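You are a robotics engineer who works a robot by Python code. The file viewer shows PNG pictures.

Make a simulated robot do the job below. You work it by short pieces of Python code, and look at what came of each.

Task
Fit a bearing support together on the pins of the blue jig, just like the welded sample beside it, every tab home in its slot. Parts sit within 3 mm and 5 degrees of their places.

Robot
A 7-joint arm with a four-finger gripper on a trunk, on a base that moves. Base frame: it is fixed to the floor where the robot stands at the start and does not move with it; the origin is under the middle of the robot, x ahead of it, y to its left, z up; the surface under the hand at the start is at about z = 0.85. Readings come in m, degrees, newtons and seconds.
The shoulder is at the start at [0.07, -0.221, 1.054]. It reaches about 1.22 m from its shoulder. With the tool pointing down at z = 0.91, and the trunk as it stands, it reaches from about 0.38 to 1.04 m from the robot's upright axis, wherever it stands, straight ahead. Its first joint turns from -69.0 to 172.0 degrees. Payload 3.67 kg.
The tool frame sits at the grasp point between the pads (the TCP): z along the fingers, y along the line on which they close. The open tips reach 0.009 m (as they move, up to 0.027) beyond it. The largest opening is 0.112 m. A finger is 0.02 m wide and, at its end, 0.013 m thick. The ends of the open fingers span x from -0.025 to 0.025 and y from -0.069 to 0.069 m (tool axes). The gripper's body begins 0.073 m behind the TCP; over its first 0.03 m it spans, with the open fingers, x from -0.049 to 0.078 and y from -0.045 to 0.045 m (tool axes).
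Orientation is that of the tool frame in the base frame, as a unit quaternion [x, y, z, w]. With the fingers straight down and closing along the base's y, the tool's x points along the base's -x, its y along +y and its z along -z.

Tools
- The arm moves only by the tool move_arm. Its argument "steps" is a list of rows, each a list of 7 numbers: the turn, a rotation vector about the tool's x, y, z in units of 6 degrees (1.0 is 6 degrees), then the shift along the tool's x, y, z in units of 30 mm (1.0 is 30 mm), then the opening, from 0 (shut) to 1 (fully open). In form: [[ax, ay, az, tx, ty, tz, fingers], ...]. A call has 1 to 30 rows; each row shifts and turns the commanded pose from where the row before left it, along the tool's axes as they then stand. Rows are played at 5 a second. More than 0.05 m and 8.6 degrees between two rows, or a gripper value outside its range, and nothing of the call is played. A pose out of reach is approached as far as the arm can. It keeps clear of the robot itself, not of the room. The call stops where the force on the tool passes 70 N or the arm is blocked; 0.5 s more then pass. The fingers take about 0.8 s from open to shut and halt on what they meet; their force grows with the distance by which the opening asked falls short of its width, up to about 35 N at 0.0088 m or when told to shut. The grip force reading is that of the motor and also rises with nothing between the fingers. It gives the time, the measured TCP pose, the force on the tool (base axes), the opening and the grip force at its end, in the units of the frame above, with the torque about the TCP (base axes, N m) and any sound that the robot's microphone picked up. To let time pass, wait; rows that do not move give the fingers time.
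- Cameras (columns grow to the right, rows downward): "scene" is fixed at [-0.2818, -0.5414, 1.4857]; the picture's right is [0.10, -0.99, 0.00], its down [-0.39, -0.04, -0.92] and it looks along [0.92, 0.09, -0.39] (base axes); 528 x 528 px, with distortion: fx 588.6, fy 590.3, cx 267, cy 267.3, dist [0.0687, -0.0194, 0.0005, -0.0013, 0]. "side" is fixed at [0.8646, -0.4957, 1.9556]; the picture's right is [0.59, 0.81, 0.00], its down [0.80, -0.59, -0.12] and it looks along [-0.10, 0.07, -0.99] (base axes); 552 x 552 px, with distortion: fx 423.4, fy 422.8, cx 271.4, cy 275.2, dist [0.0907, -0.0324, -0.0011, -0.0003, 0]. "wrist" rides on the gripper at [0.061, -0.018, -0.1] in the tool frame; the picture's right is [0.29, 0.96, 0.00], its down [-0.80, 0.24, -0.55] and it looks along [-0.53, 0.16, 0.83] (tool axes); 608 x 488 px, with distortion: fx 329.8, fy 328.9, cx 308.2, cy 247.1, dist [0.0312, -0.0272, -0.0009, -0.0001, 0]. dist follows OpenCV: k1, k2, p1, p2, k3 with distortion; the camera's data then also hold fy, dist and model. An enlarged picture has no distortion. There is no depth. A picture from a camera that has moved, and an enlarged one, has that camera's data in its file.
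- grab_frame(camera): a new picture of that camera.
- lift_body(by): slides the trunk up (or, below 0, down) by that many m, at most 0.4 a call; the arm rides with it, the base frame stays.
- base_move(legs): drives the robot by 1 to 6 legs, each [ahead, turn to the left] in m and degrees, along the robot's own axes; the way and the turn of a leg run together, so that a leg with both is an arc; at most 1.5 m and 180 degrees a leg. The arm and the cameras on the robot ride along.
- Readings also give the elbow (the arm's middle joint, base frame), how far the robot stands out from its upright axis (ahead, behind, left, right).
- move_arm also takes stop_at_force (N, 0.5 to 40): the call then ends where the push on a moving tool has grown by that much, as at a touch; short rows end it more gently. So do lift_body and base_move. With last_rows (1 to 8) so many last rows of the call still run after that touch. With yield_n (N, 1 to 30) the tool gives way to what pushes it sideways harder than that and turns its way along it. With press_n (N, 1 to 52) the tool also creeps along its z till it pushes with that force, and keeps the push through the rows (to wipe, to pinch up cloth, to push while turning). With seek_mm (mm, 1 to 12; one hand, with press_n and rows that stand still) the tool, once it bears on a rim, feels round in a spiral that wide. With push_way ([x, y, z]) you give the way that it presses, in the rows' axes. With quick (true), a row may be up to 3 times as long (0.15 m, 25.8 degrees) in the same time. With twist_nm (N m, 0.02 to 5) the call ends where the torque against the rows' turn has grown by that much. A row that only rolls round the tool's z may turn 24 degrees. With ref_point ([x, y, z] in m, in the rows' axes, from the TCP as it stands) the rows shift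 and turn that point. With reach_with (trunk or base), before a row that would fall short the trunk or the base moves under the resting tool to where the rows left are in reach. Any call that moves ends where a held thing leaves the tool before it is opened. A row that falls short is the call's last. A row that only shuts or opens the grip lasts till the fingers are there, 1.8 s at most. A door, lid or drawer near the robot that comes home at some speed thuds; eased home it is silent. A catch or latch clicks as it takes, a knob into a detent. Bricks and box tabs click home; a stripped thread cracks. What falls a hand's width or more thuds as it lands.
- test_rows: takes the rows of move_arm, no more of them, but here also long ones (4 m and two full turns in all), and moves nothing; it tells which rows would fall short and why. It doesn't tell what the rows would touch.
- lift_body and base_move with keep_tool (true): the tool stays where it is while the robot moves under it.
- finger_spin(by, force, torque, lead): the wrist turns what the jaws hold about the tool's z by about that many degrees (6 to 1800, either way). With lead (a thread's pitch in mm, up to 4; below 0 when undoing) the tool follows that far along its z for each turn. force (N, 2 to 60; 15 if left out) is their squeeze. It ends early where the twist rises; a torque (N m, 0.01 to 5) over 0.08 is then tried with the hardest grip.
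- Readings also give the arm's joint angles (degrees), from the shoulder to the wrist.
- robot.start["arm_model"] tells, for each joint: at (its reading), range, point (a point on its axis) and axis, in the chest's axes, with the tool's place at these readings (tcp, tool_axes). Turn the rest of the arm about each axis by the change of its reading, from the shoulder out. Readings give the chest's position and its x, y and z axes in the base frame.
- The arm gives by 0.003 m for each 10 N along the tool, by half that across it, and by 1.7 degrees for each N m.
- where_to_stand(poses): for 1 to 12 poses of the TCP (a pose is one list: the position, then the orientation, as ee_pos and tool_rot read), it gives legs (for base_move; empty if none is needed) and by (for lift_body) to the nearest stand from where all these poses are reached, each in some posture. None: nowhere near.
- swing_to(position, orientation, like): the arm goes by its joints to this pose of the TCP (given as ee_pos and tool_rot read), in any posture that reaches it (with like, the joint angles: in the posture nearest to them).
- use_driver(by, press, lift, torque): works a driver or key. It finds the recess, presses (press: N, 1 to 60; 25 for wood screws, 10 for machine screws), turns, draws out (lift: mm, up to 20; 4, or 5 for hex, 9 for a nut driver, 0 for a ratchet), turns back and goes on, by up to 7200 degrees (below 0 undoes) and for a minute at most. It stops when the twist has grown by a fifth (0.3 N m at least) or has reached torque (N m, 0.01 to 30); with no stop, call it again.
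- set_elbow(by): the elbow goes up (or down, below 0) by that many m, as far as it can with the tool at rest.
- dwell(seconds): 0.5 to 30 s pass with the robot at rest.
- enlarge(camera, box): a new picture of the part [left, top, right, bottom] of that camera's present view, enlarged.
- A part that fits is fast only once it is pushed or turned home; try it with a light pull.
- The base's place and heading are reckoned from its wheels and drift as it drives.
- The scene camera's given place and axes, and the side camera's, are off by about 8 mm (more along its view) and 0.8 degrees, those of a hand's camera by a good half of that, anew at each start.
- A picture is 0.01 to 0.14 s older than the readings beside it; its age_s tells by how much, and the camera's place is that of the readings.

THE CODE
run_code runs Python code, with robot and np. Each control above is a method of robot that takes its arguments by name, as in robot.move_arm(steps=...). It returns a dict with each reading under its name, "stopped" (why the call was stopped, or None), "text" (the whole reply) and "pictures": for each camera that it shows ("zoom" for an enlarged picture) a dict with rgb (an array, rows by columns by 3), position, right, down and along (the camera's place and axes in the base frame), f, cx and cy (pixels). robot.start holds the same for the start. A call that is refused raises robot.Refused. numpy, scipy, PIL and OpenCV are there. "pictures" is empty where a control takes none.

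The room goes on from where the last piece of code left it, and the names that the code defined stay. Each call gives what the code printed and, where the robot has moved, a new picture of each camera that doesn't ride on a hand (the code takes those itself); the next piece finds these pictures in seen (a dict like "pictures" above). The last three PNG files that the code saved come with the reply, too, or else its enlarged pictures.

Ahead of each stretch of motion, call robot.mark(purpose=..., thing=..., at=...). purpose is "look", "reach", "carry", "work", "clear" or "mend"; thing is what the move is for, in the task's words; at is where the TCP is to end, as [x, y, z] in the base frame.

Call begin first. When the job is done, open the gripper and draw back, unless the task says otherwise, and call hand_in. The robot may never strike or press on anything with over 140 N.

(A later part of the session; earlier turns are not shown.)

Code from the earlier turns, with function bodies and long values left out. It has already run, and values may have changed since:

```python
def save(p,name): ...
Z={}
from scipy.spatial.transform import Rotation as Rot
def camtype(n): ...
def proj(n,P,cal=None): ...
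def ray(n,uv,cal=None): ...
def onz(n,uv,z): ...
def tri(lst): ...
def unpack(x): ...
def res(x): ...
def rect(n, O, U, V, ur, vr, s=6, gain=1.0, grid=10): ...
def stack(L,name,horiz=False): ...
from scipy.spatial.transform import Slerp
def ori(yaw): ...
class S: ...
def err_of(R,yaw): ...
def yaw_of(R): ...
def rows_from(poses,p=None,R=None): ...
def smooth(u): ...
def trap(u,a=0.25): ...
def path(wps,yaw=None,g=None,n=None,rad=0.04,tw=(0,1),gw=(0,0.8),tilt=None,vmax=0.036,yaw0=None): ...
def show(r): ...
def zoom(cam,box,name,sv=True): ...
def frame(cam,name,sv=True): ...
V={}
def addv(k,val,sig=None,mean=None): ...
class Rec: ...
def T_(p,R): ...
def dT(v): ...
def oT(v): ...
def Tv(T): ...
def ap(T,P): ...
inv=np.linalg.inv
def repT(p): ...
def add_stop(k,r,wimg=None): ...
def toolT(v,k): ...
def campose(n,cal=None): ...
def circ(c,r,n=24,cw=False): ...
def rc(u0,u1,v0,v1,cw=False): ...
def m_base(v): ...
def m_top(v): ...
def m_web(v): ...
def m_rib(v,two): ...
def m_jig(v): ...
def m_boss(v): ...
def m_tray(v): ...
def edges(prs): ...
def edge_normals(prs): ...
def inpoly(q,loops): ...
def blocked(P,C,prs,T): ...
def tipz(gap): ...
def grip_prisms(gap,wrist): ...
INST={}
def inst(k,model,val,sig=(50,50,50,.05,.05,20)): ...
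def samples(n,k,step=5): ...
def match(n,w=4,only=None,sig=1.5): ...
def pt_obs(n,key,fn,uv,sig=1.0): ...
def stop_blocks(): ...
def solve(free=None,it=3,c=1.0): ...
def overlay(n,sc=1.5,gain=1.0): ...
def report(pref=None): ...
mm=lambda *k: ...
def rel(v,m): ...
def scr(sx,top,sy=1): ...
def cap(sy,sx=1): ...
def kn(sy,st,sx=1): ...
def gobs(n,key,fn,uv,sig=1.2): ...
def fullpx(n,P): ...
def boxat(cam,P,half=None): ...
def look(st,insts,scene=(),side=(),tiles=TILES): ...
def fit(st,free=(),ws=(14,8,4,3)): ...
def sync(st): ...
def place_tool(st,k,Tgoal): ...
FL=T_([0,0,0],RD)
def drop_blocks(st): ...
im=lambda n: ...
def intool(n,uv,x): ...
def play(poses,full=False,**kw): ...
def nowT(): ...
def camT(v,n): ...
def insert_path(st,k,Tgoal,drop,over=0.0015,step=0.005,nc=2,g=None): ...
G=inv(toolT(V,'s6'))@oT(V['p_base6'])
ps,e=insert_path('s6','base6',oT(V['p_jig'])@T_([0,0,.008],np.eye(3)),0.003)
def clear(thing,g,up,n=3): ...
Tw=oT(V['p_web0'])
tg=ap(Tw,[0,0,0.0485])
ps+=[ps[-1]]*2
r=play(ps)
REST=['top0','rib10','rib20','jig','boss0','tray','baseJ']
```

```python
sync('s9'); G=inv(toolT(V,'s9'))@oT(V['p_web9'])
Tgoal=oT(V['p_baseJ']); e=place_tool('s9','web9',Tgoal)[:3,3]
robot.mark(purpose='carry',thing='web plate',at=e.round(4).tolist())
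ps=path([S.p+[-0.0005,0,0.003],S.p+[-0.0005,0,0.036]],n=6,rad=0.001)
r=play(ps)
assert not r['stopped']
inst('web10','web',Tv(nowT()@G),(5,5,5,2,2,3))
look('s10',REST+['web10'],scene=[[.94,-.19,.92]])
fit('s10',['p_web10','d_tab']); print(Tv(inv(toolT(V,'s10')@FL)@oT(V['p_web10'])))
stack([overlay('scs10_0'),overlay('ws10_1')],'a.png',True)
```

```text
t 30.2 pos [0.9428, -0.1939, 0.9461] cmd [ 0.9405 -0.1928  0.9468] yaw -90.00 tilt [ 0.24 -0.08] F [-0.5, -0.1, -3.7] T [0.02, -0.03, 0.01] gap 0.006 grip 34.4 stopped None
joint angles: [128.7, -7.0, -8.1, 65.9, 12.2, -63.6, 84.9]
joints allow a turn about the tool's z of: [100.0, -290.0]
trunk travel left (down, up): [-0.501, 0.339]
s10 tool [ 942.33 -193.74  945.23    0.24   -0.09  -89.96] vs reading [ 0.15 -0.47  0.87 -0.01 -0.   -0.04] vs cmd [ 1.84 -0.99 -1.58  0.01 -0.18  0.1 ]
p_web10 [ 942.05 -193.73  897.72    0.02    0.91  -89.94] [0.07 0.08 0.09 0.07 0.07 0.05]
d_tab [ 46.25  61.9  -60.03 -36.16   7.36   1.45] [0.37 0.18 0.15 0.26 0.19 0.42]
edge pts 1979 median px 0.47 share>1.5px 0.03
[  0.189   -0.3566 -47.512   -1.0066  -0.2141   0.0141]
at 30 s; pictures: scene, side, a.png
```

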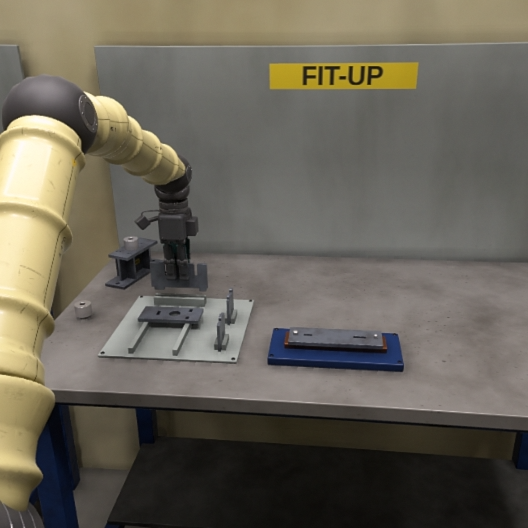

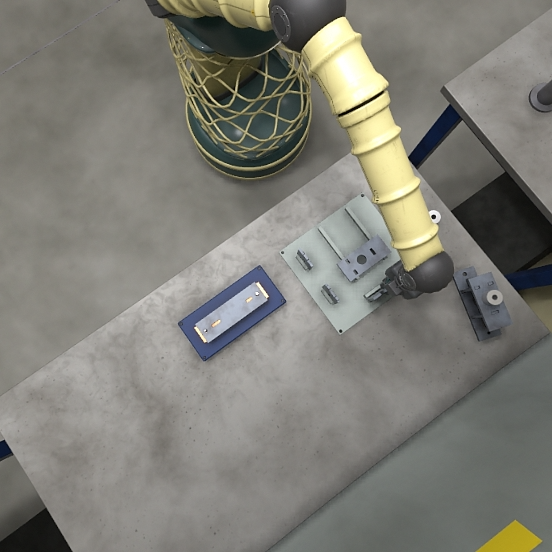

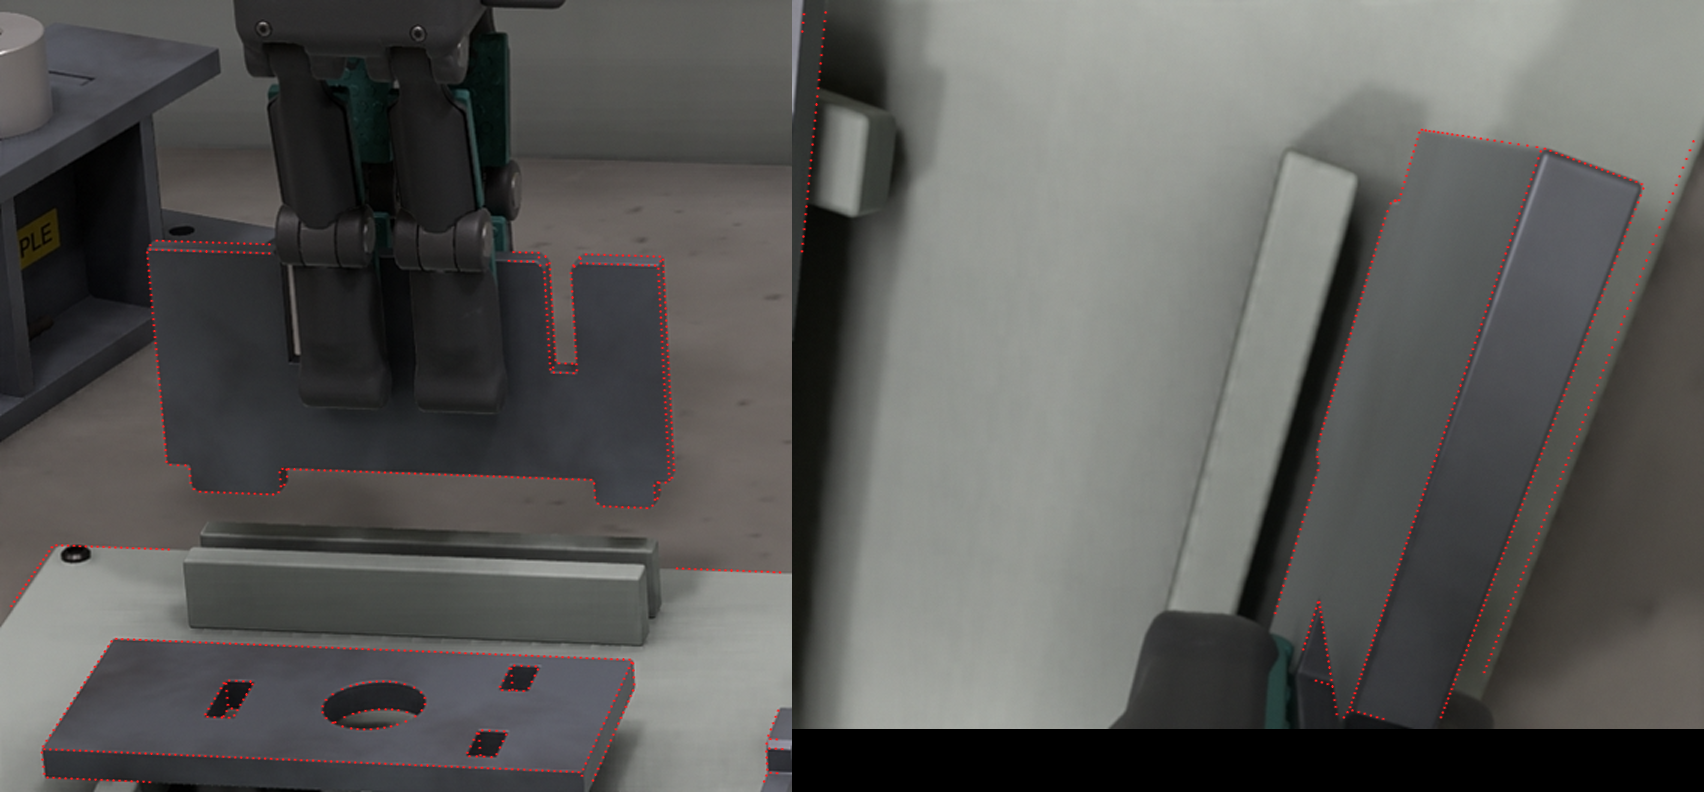

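```python
def carry(st,k,Tgoal,hover,zc,n,yaw_hint,thing,tw=(0,1),rad=0.035,lead=None):
    sync(st); S.G=inv(toolT(V,st))@INST[k][1](V); g=Tv(place_tool(st,k,Tgoal)@FL); e=g[:3]/1e3; print('goal',g.round(2))
    y=g[5]+360*round((yaw_hint-g[5])/360)
    robot.mark(purpose='carry',thing=thing,at=e.round(4).tolist())
    w0=np.array([S.p[0],S.p[1],zc])+(0 if lead is None else np.array(lead))
    ps=path([w0,[e[0],e[1],zc],e+[0,0,hover]],yaw=y,tilt=g[3:5],rad=rad,n=n,tw=tw)
    R_=np.array(rows_from(ps)); print('max turn',np.linalg.norm(R_[:,:3],axis=1).max()*6,'max step',np.linalg.norm(R_[:,3:6],axis=1).max()*30)
    return ps
ps=carry('s10','web10',oT(V['p_baseJ']),0.014,1.005,28,90,'web plate',tw=(0.02,0.94))
r=play(ps)
assert not r['stopped']
inst('web11','web',Tv(nowT()@S.G),(5,5,5,2,2,3))
look('s11',REST+['web11'],scene=[[.765,-.51,.91],[.765,-.60,.91]],side=[[.765,-.555,.9]])
fit('s11',['p_web11']); print(Tv(inv(toolT(V,'s11')@FL)@oT(V['p_web11']))); print(Tv(inv(oT(V['p_baseJ']))@oT(V['p_web11'])))
stack([overlay('scs11_0'),overlay('scs11_1')],'a.png',True); stack([overlay('ws11_1'),overlay('sds11_0')],'b.png',True); save(Z['ws11'],'w.png')
```

```text
goal [ 764.88 -552.69  935.32   -0.25    1.     89.89]
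max turn 8.213743894791424 max step 23.42547291224261
t 36.4 pos [0.7625, -0.5523, 0.953] cmd [ 0.7649 -0.5527  0.9493] yaw 89.19 tilt [-0.48  0.81] F [-0.4, 0.2, -2.7] T [-0.01, -0.03, 0.02] gap 0.006 grip 34.7 stopped None
joint angles: [145.5, 43.5, 11.5, 86.7, -47.5, -67.0, -82.7]
joints allow a turn about the tool's z of: [320.0, -100.0]
trunk travel left (down, up): [-0.501, 0.339]
s11 tool [ 761.85 -552.68  952.42   -0.36    0.88   89.41] vs reading [ 0.38  0.63  0.59 -0.07 -0.12 -0.22] vs cmd [-3.03  0.01  3.1  -0.11 -0.12 -0.48]
p_web11 [ 761.36 -552.75  904.59   -0.3     0.06   89.4 ] [0.06 0.05 0.06 0.05 0.07 0.05]
edge pts 1917 median px 0.38 share>1.5px 0.02
[  0.2353  -0.2408 -47.8336  -0.8203  -0.073   -0.0051]
[-0.0598  3.0493 16.7801  0.0663  0.2582 -0.4977]
at 36 s; pictures: scene, side, a.png, b.png, w.png
```

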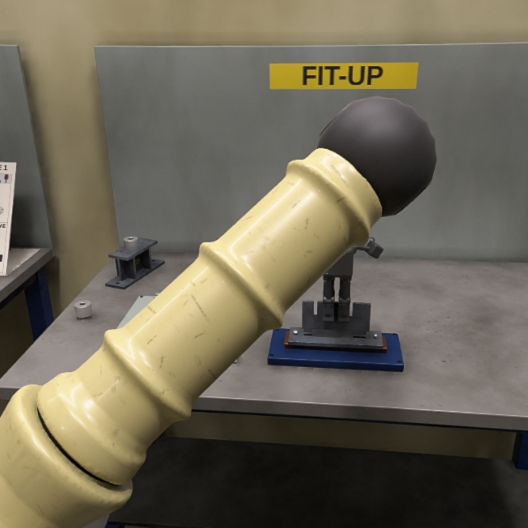

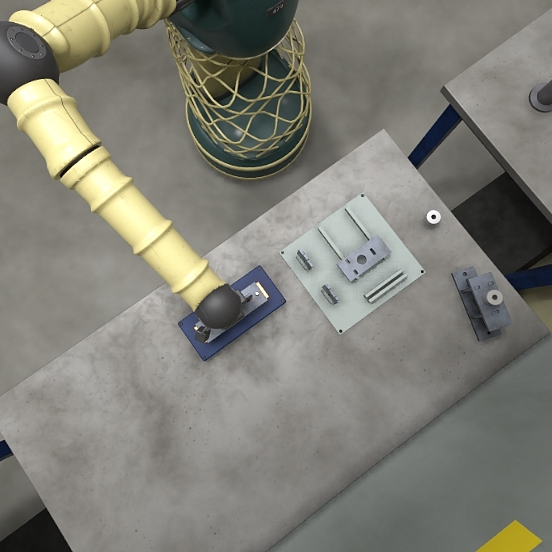

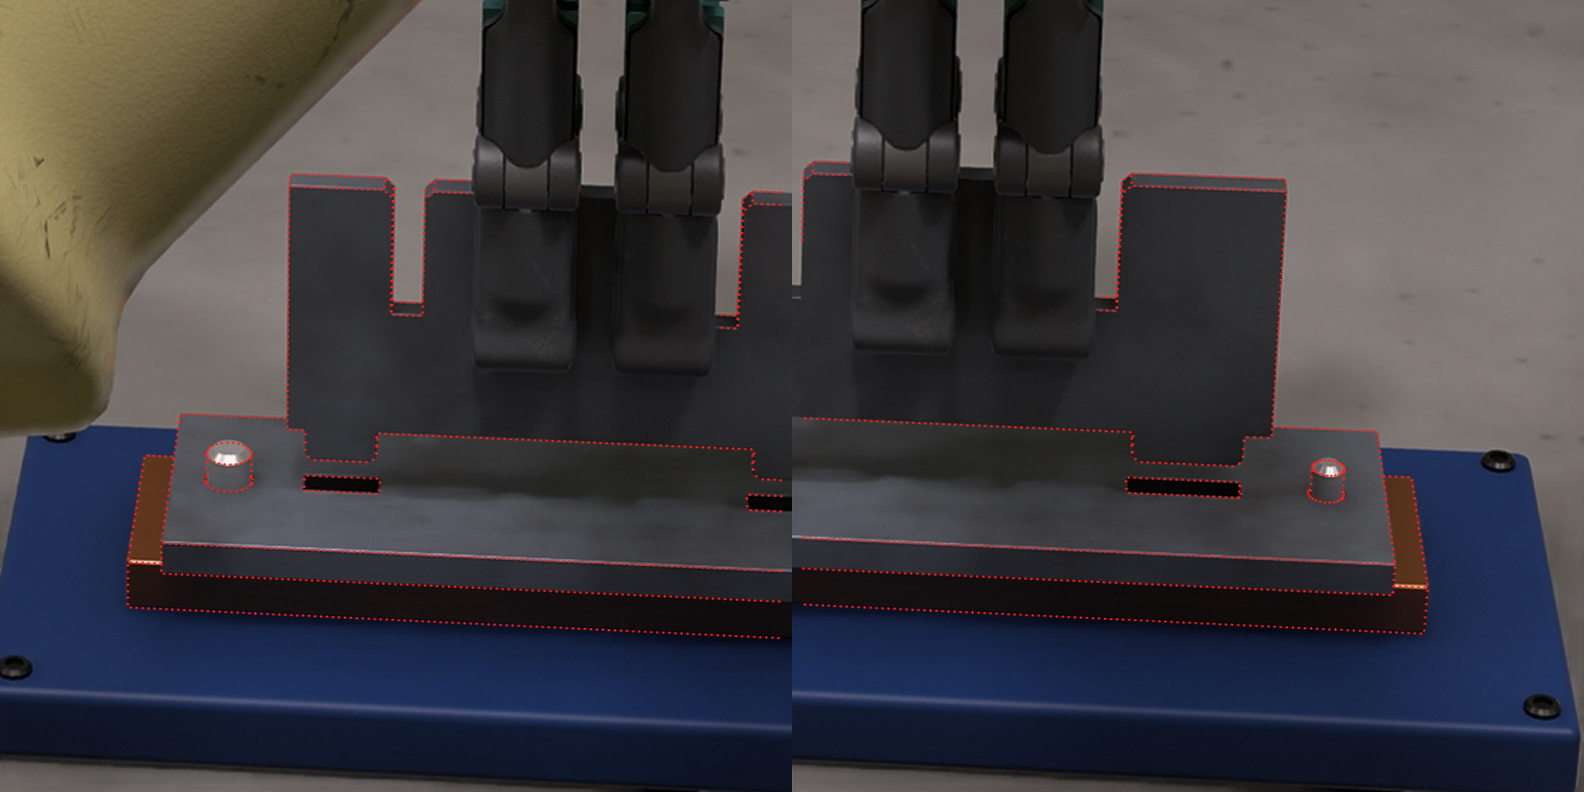

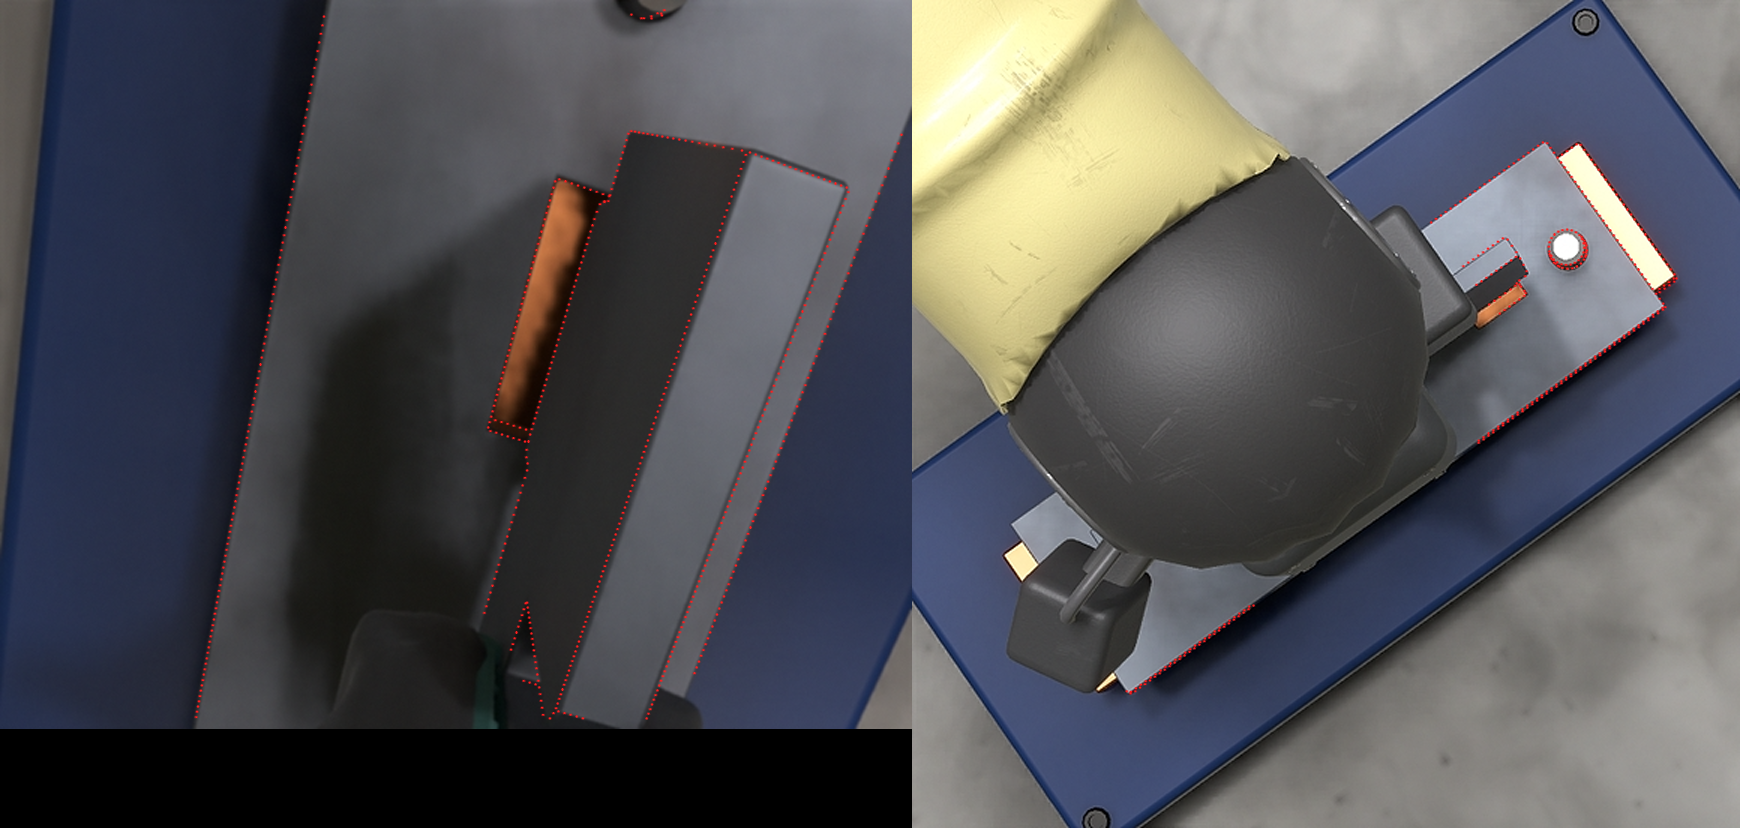

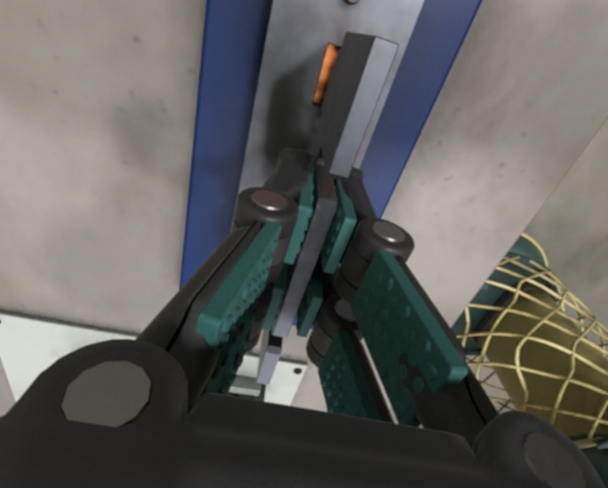

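```python
def near_path(st,k,Tgoal,hover,n=3):
    sync(st); S.G=inv(toolT(V,st))@INST[k][1](V); Tg=place_tool(st,k,Tgoal); a=Tg[:3,3]+[0,0,hover]; sl=Slerp([0,1],Rot.concatenate([S.R,Rot.from_matrix(Tg[:3,:3])])); ps=[]
    for i in range(1,n+1): u=i/n; w=1-(1-u)**2; ps.append((np.r_[(S.p+(a-S.p)*w)[:2],S.p[2]+(a[2]-S.p[2])*u],sl(w),S.g))
    return ps
def check(st,m,Tgoal,scene,side=(),extra=()):
    k=m+'_'+st; inst(k,m,Tv(nowT()@S.G),(5,5,5,2,2,3 if m!='boss' else .01))
    look(st,REST+[k],scene=scene,side=side); fit(st,['p_'+k,*extra])
    print('in hand',Tv(inv(toolT(V,st)@FL)@oT(V['p_'+k])).round(2)); print('off goal (base axes)',(V['p_'+k]-Tv(Tgoal() if callable(Tgoal) else Tgoal)).round(2)); return k
JS=[[.765,-.51,.91],[.765,-.60,.91]]; JD=[[.765,-.555,.9]]
r=play(near_path('s11','web11',oT(V['p_baseJ']),0.0075+0.002),stop_at_force=6)
k=check('s12','web',oT(V['p_baseJ']),JS,JD)
stack([overlay('scs12_1'),overlay('ws12_1')],'a.png',True)
```

```text
t 37.3 pos [0.7658, -0.5511, 0.9461] cmd [ 0.7648 -0.5528  0.9451] yaw 90.00 tilt [-0.41  1.05] F [-0.5, 0.3, -3.4] T [-0.02, -0.04, -0.05] gap 0.006 grip 35.0 stopped None
joint angles: [144.6, 43.4, 11.8, 86.4, -47.5, -66.5, -83.2]
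joints allow a turn about the tool's z of: [320.0, -100.0]
trunk travel left (down, up): [-0.501, 0.339]
s12 tool [ 765.27 -551.09  945.82   -0.34    1.     89.97] vs reading [-0.02  0.52  0.29  0.06 -0.06  0.03] vs cmd [ 0.42  1.76  0.67 -0.23  0.18  0.06]
p_web_s12 [ 764.69 -551.11  898.03   -0.24    0.18   89.96] [0.06 0.07 0.06 0.06 0.08 0.05]
edge pts 1715 median px 0.29 share>1.5px 0.03
in hand [  0.26  -0.25 -47.79  -0.82  -0.1   -0.01]
off goal (base axes) [ 0.28  1.6  10.22 -0.2   0.18  0.06]
at 37 s; pictures: scene, side, a.png
```

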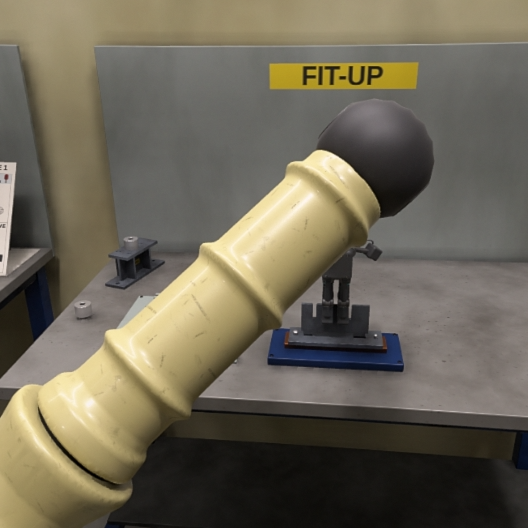

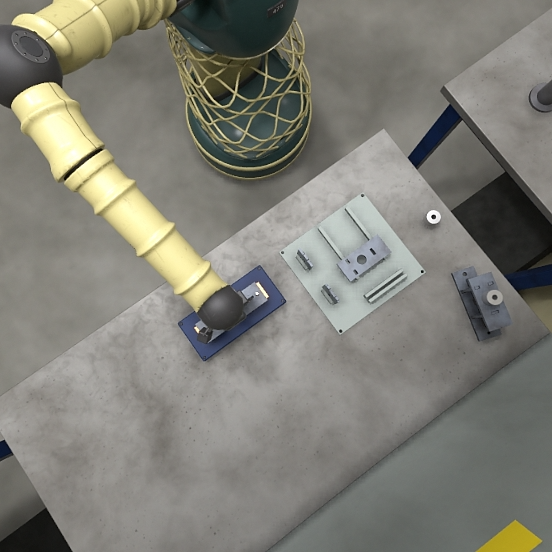

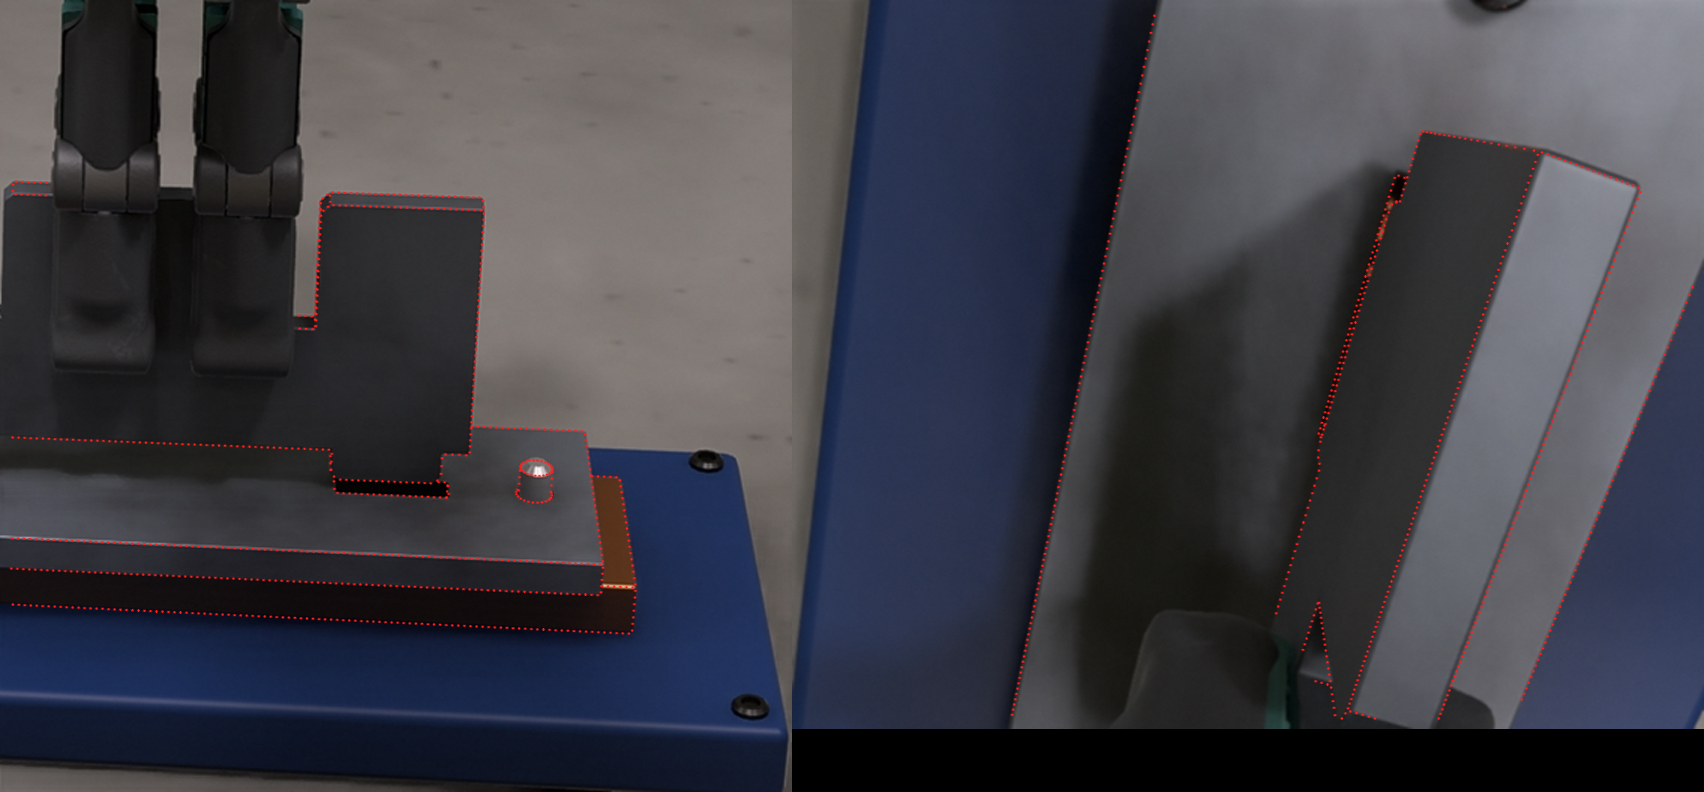

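```python
ps,e=insert_path('s12',k,oT(V['p_baseJ']),0.0012,over=0.002,step=0.003)
r=play(ps,stop_at_force=8)
k=check('s13','web',oT(V['p_baseJ']),JS,JD)
stack([overlay('scs13_0'),overlay('scs13_1')],'a.png',True); overlay('ws13_1').save('b.png')
```

```text
goal [ 764.84 -552.85  935.6    -0.14    0.82   89.91]
t 39.3 pos [0.7637, -0.5541, 0.9356] cmd [ 0.7648 -0.5529  0.9336] yaw 89.84 tilt [0.08 0.73] F [-0.3, 2.6, -2.1] T [0.05, 0.01, -0.02] gap 0.006 grip 34.6 stopped stopped in row 6: the force on the tool changed by as much as was asked; the commanded pose now lies on the row's line, as far along as the tool got
joint angles: [144.2, 43.8, 11.6, 86.5, -47.5, -65.6, -83.5]
joints allow a turn about the tool's z of: [330.0, -100.0]
trunk travel left (down, up): [-0.5, 0.34]
stopped in row 6: the force on the tool changed by as much as was asked; the commanded pose now lies on the row's line, as far along as the tool got
s13 tool [ 764.58 -553.78  935.92    0.11    0.74   89.93] vs reading [-0.32 -0.88 -0.33 -0.01 -0.02 -0.09] vs cmd [0.88 0.32 0.32 0.02 0.01 0.09]
p_web_s13 [ 764.05 -553.5   888.      0.09    0.24   90.05] [0.07 0.07 0.07 0.06 0.09 0.06]
edge pts 1724 median px 0.50 share>1.5px 0.07
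in hand [  0.19  -0.08 -47.92  -0.5    0.01   0.11]
off goal (base axes) [-0.36 -0.79  0.19  0.13  0.24  0.14]
at 39 s; pictures: scene, side, a.png, b.png
```

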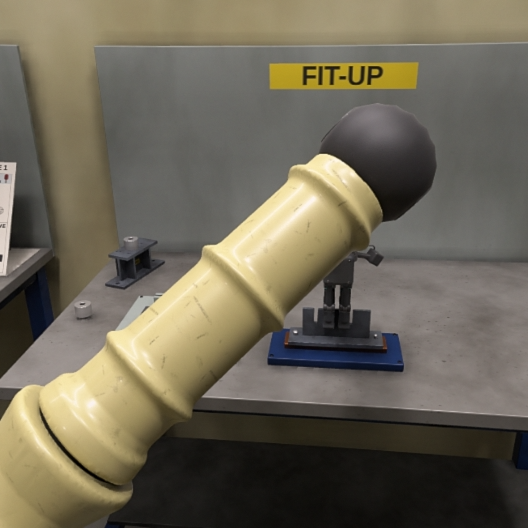

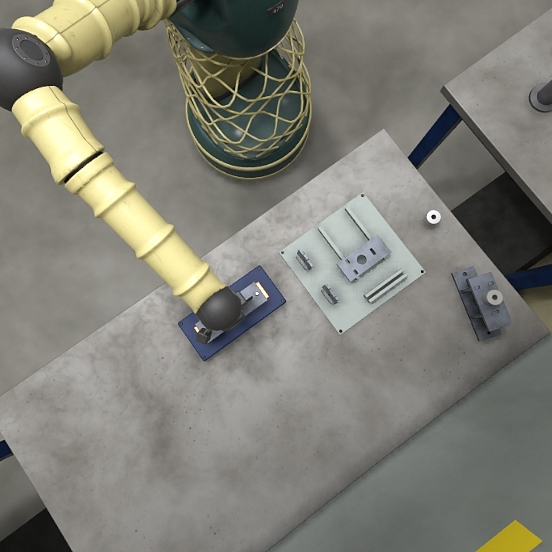

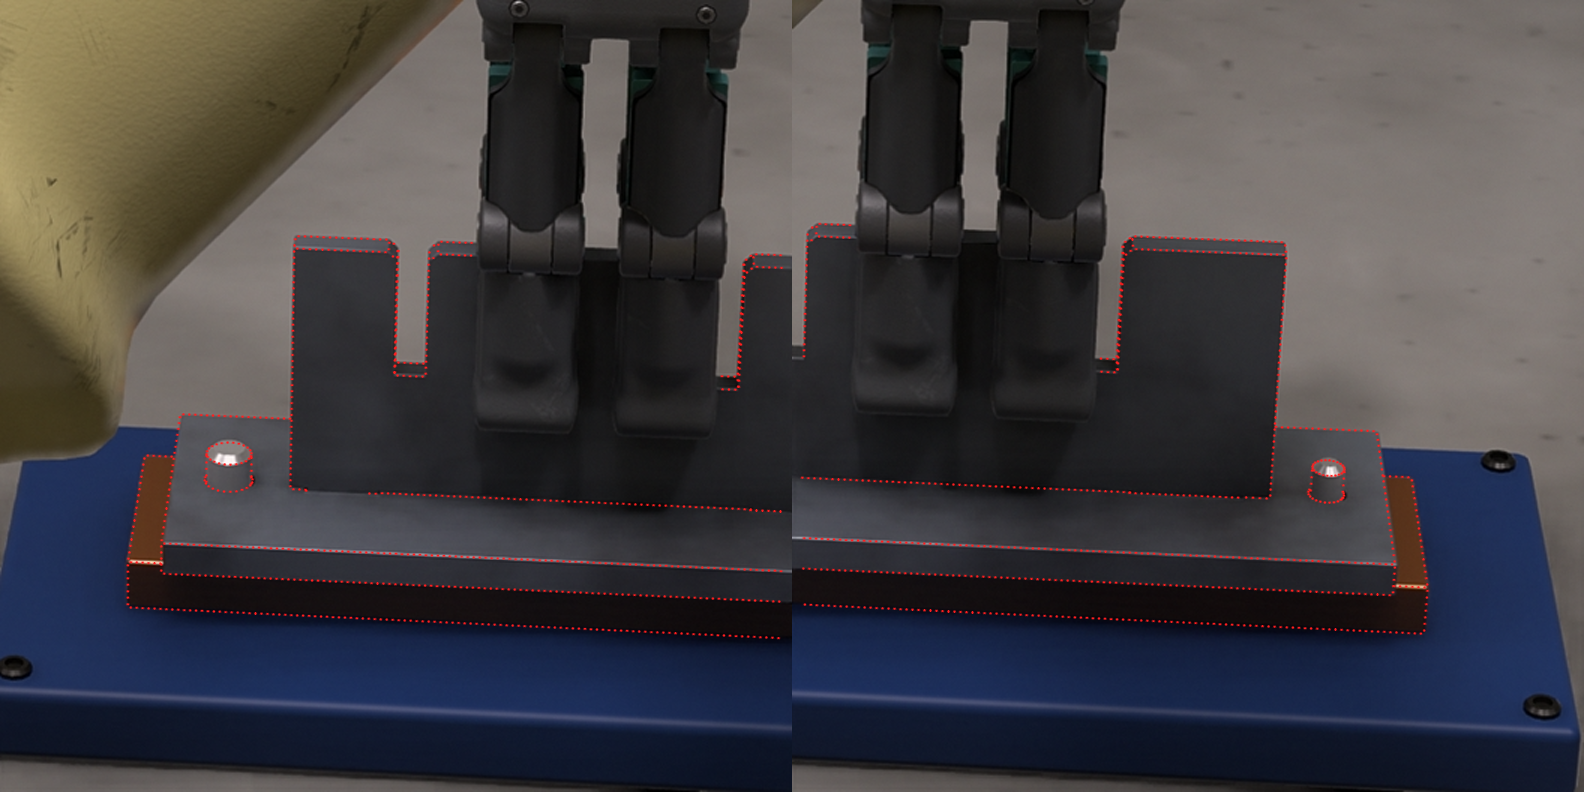

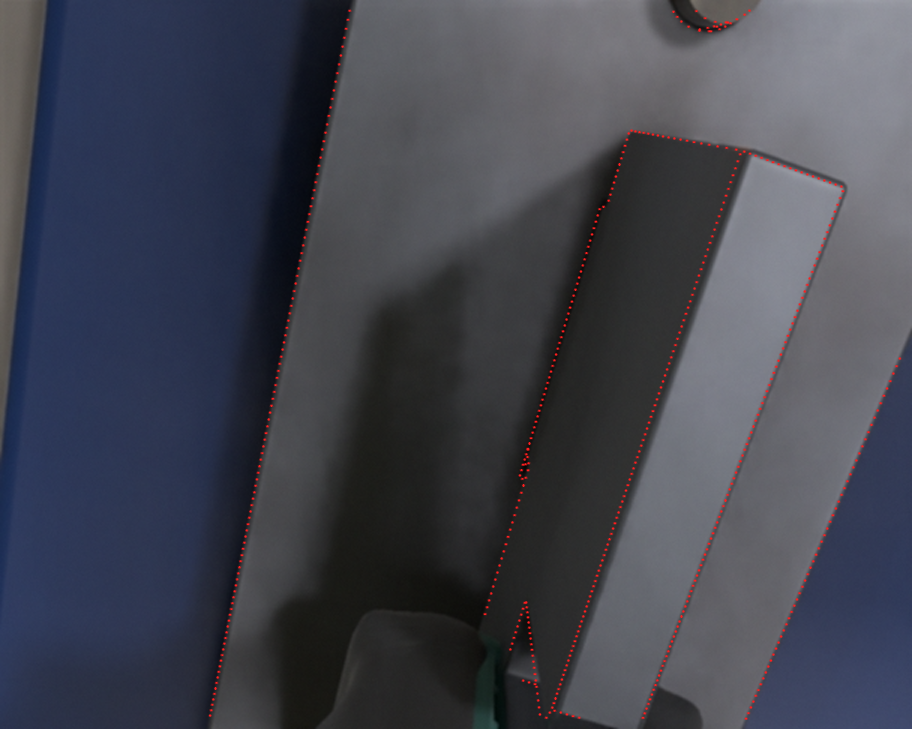

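```python
sync('s13')
r=clear('web plate',0.25,0.048,n=4)
assert not r['stopped']
tg=np.array([*V['p_rib10'][:2]/1e3,0.917])+[0,0.015,0]
robot.mark(purpose='reach',thing='rib with one tab',at=tg.round(4).tolist())
ps=path([S.p+[0,0.02,0.02],[tg[0],tg[1],0.995],tg+[0,0,0.03]],yaw=89.9,tilt=(0,0),g=0.68,gw=(0.1,0.6),rad=0.035,vmax=0.038)
r=play(ps)
inst('baseJ2','base',V['p_baseJ'],(1,1,.1,.05,.05,.5)); inst('webJ','web',V['p_web_s13'],(1,1,.3,.2,1,.5))
REST=['top0','rib10','rib20','jig','boss0','tray','baseJ2','webJ']
JD2=[[.765,-.51,.89],[.765,-.60,.89]]
look('s14',REST,scene=JS,side=JD2)
fit('s14',['p_baseJ2','p_webJ']); print(Tv(inv(oT(V['p_baseJ2']))@oT(V['p_webJ'])))
save(Z['ws14'],'w.png'); stack([overlay('scs14_0'),overlay('sds14_0')],'a.png',True)
```

```text
t 41.1 pos [0.7648, -0.5531, 0.9829] cmd [ 0.7646 -0.5538  0.9839] yaw 89.84 tilt [0.08 0.73] F [-0.2, -0.4, -0.4] T [0.0, -0.01, 0.0] gap 0.028 grip 0.1 stopped None
joint angles: [146.8, 42.9, 11.7, 85.0, -45.8, -69.4, -84.5]
joints allow a turn about the tool's z of: [320.0, -90.0]
trunk travel left (down, up): [-0.5, 0.34]
t 43.7 pos [0.764, -0.3048, 0.9456] cmd [ 0.7647 -0.3077  0.947 ] yaw 89.92 tilt [0.08 0.24] F [0.0, -0.1, 0.0] T [-0.02, 0.01, -0.02] gap 0.076 grip 0.0 stopped None
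joint angles: [143.3, 28.7, 19.3, 98.5, -41.5, -57.6, -65.0]
joints allow a turn about the tool's z of: [230.0, -120.0]
trunk travel left (down, up): [-0.5, 0.34]
s14 tool [ 764.5  -305.31  945.52    0.09    0.17   90.01] vs reading [ 0.51 -0.5   0.07  0.07 -0.   -0.09] vs cmd [-0.16  2.35 -1.48  0.09  0.17  0.11]
p_baseJ2 [ 764.23 -553.14  887.79   -0.06   -0.01   89.78] [0.09 0.08 0.07 0.04 0.05 0.08]
p_webJ [ 764.1  -553.37  887.83    0.05    0.08   90.  ] [0.11 0.08 0.06 0.07 0.12 0.07]
edge pts 2729 median px 0.47 share>1.5px 0.02
[-0.2216  0.1339  0.0487  0.0972 -0.1046  0.2187]
at 44 s; pictures: scene, side, w.png, a.png
```

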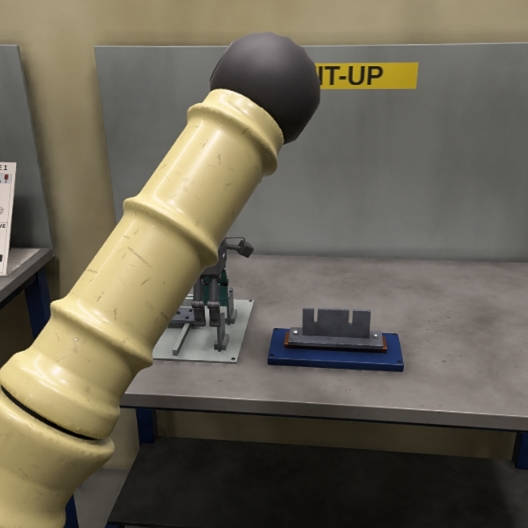

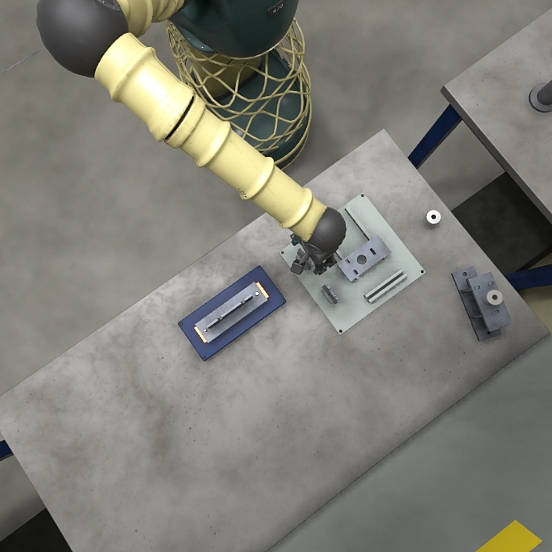

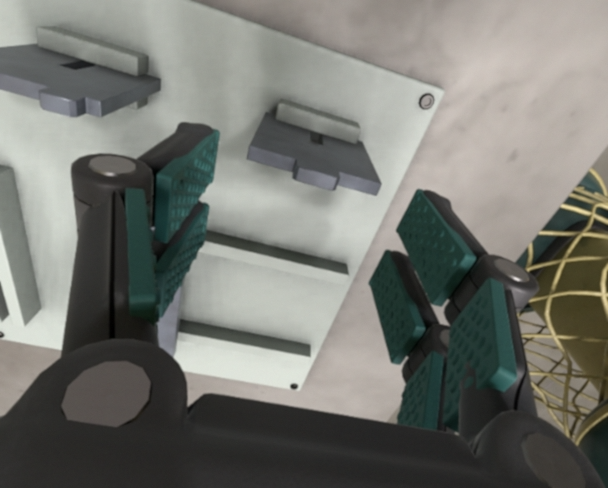

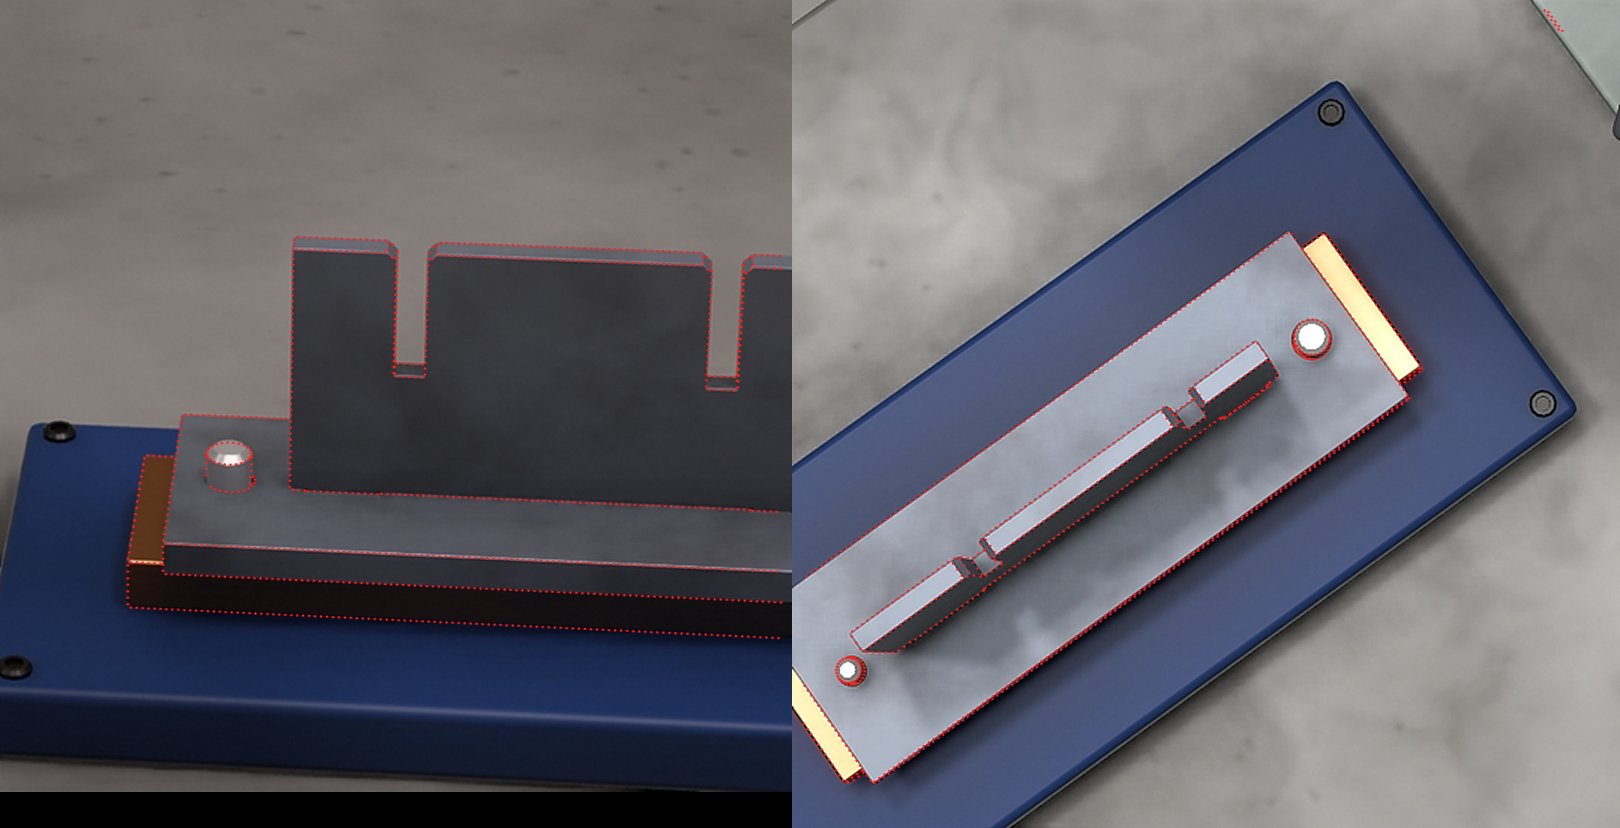

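```python
sync('s14')
ps=path([tg+[0,0,0.014],tg],n=4,rad=0.008,yaw=90+V['p_rib10'][5],tilt=(0,0),g=0.62)
ps+=[(ps[-1][0],ps[-1][1],0.42)]; ps+=[ps[-1]]*2
r=play(ps)
REST=['top0','rib20','jig','boss0','tray','baseJ2','webJ']
S.G=inv(nowT())@oT(V['p_rib10'])
k=check('s15','rib1',oT(V['p_rib10']),[[.765,-.32,.91]])
stack([overlay('scs15_0'),overlay('ws15_1')],'a.png',True); save(Z['ws15'],'w.png')
```

```text
t 46.1 pos [0.7641, -0.3084, 0.917] cmd [ 0.7647 -0.3077  0.917 ] yaw 90.00 tilt [-0.32 -0.16] F [-0.3, 0.2, 3.3] T [-0.03, 0.07, 0.01] gap 0.0561 grip 28.4 stopped None
mean force: [-0.29, -0.1, 1.09]
joint angles: [141.6, 28.9, 18.8, 99.3, -43.3, -55.1, -64.0]
joints allow a turn about the tool's z of: [240.0, -120.0]
trunk travel left (down, up): [-0.5, 0.34]
s15 tool [ 763.87 -308.55  918.17   -0.36   -0.27   90.08] vs reading [ 0.16  0.23 -1.17  0.11  0.04 -0.08] vs cmd [-0.79 -0.9   1.17 -0.36 -0.27  0.25]
p_rib1_s15 [ 763.97 -322.7   855.74   -0.15   -0.12   -0.14] [0.12 0.1  0.26 0.13 0.09 0.1 ]
edge pts 861 median px 0.36 share>1.5px 0.03
in hand [-13.75   0.21 -62.52   0.14  -0.21 -90.22]
off goal (base axes) [-0.69 -0.04 -0.28 -0.02 -0.18  0.03]
at 46 s; pictures: scene, side, a.png, w.png
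```

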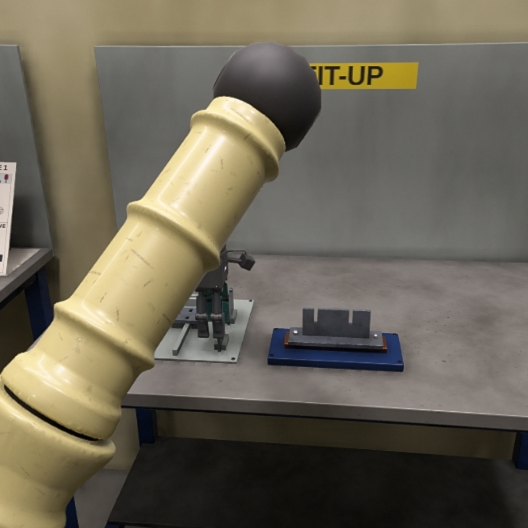

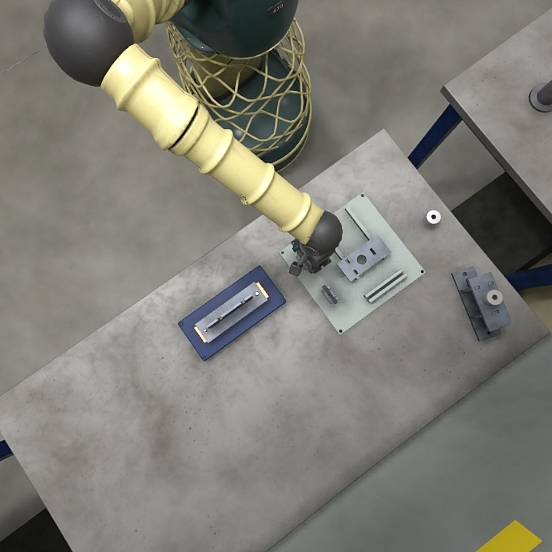

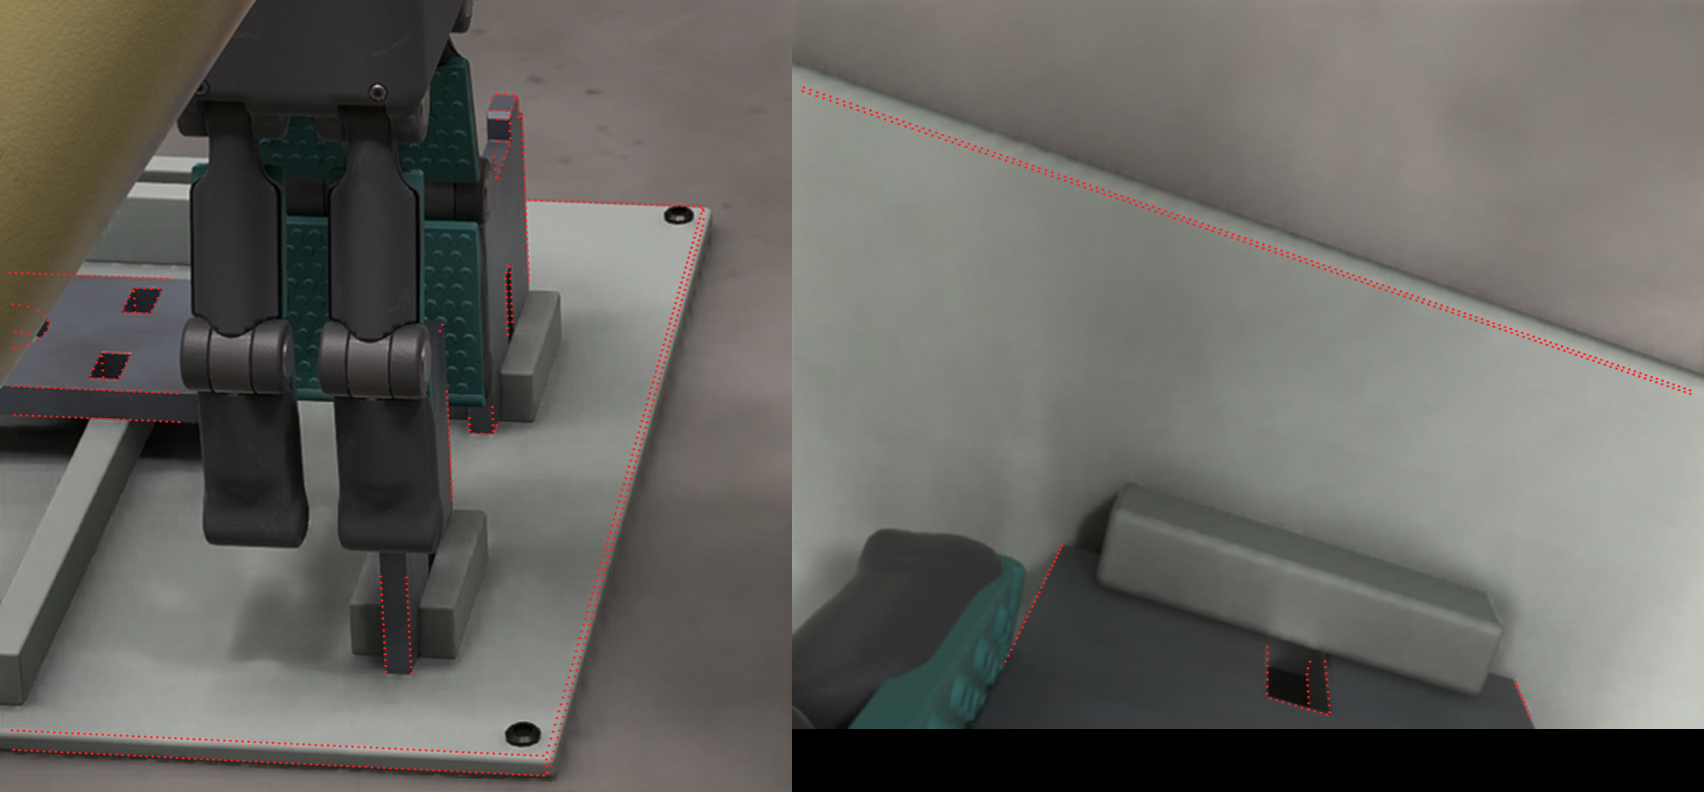

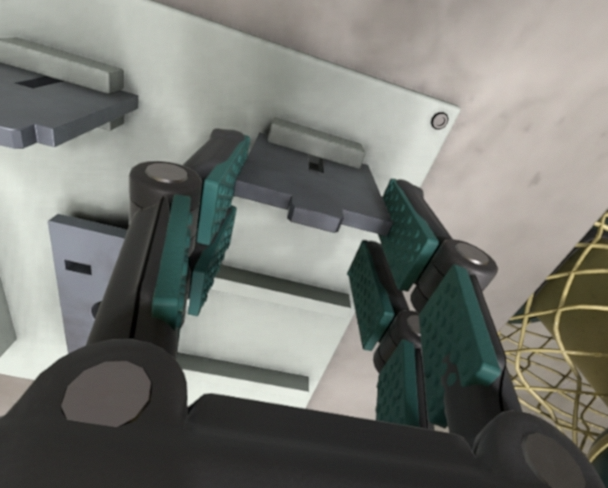

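```python
def ribgoal(u,w='p_webJ'): return oT(V[w])@oT(np.array([u,0,0,0,0,-90.]))
print(V['d_web'])
Tg1=ribgoal(V['d_web'][4])
ps=carry('s15',k,Tg1,0.067,1.035,24,90,'rib with one tab',rad=0.055)
r=play(ps)
assert not r['stopped']
k=check('s16','rib1',Tg1,[[.765,-.57,.94]],JD)
stack([overlay('scs16_0'),overlay('ws16_1'),],'a.png',True); overlay('ws16_4').save('b.png'); save(Z['ws16'],'w.png')
```

```text
[131.8717  59.9396   6.0145  40.0724 -27.9866   6.8365  30.2533   1.9218]
goal [ 764.19 -567.42  950.3    -0.16   -0.06   90.22]
max turn 0.01566562397009337 max step 20.348381341021756
t 51.9 pos [0.7656, -0.5688, 1.0169] cmd [ 0.7642 -0.5674  1.0173] yaw 89.84 tilt [-0.08  0.08] F [-0.3, -0.8, -1.7] T [-0.02, 0.02, 0.02] gap 0.0561 grip 27.9 stopped None
joint angles: [148.9, 43.5, 12.1, 83.2, -46.1, -72.3, -85.7]
joints allow a turn about the tool's z of: [320.0, -90.0]
trunk travel left (down, up): [-0.5, 0.34]
s16 tool [ 763.96 -568.2  1016.46   -0.08    0.2    89.94] vs reading [-0.59  1.64  0.44 -0.12 -0.   -0.11] vs cmd [-0.23 -0.78 -0.83  0.09  0.27 -0.27]
p_rib1_s16 [ 763.46 -581.83  954.01    0.45    0.42   -0.23] [0.06 0.06 0.18 0.07 0.07 0.09]
edge pts 2206 median px 0.50 share>1.5px 0.05
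in hand [-13.54   0.26 -62.47   0.22  -0.53 -90.17]
off goal (base axes) [-0.63 -0.47 66.2   0.41  0.34 -0.23]
at 52 s; pictures: scene, side, a.png, b.png, w.png
```

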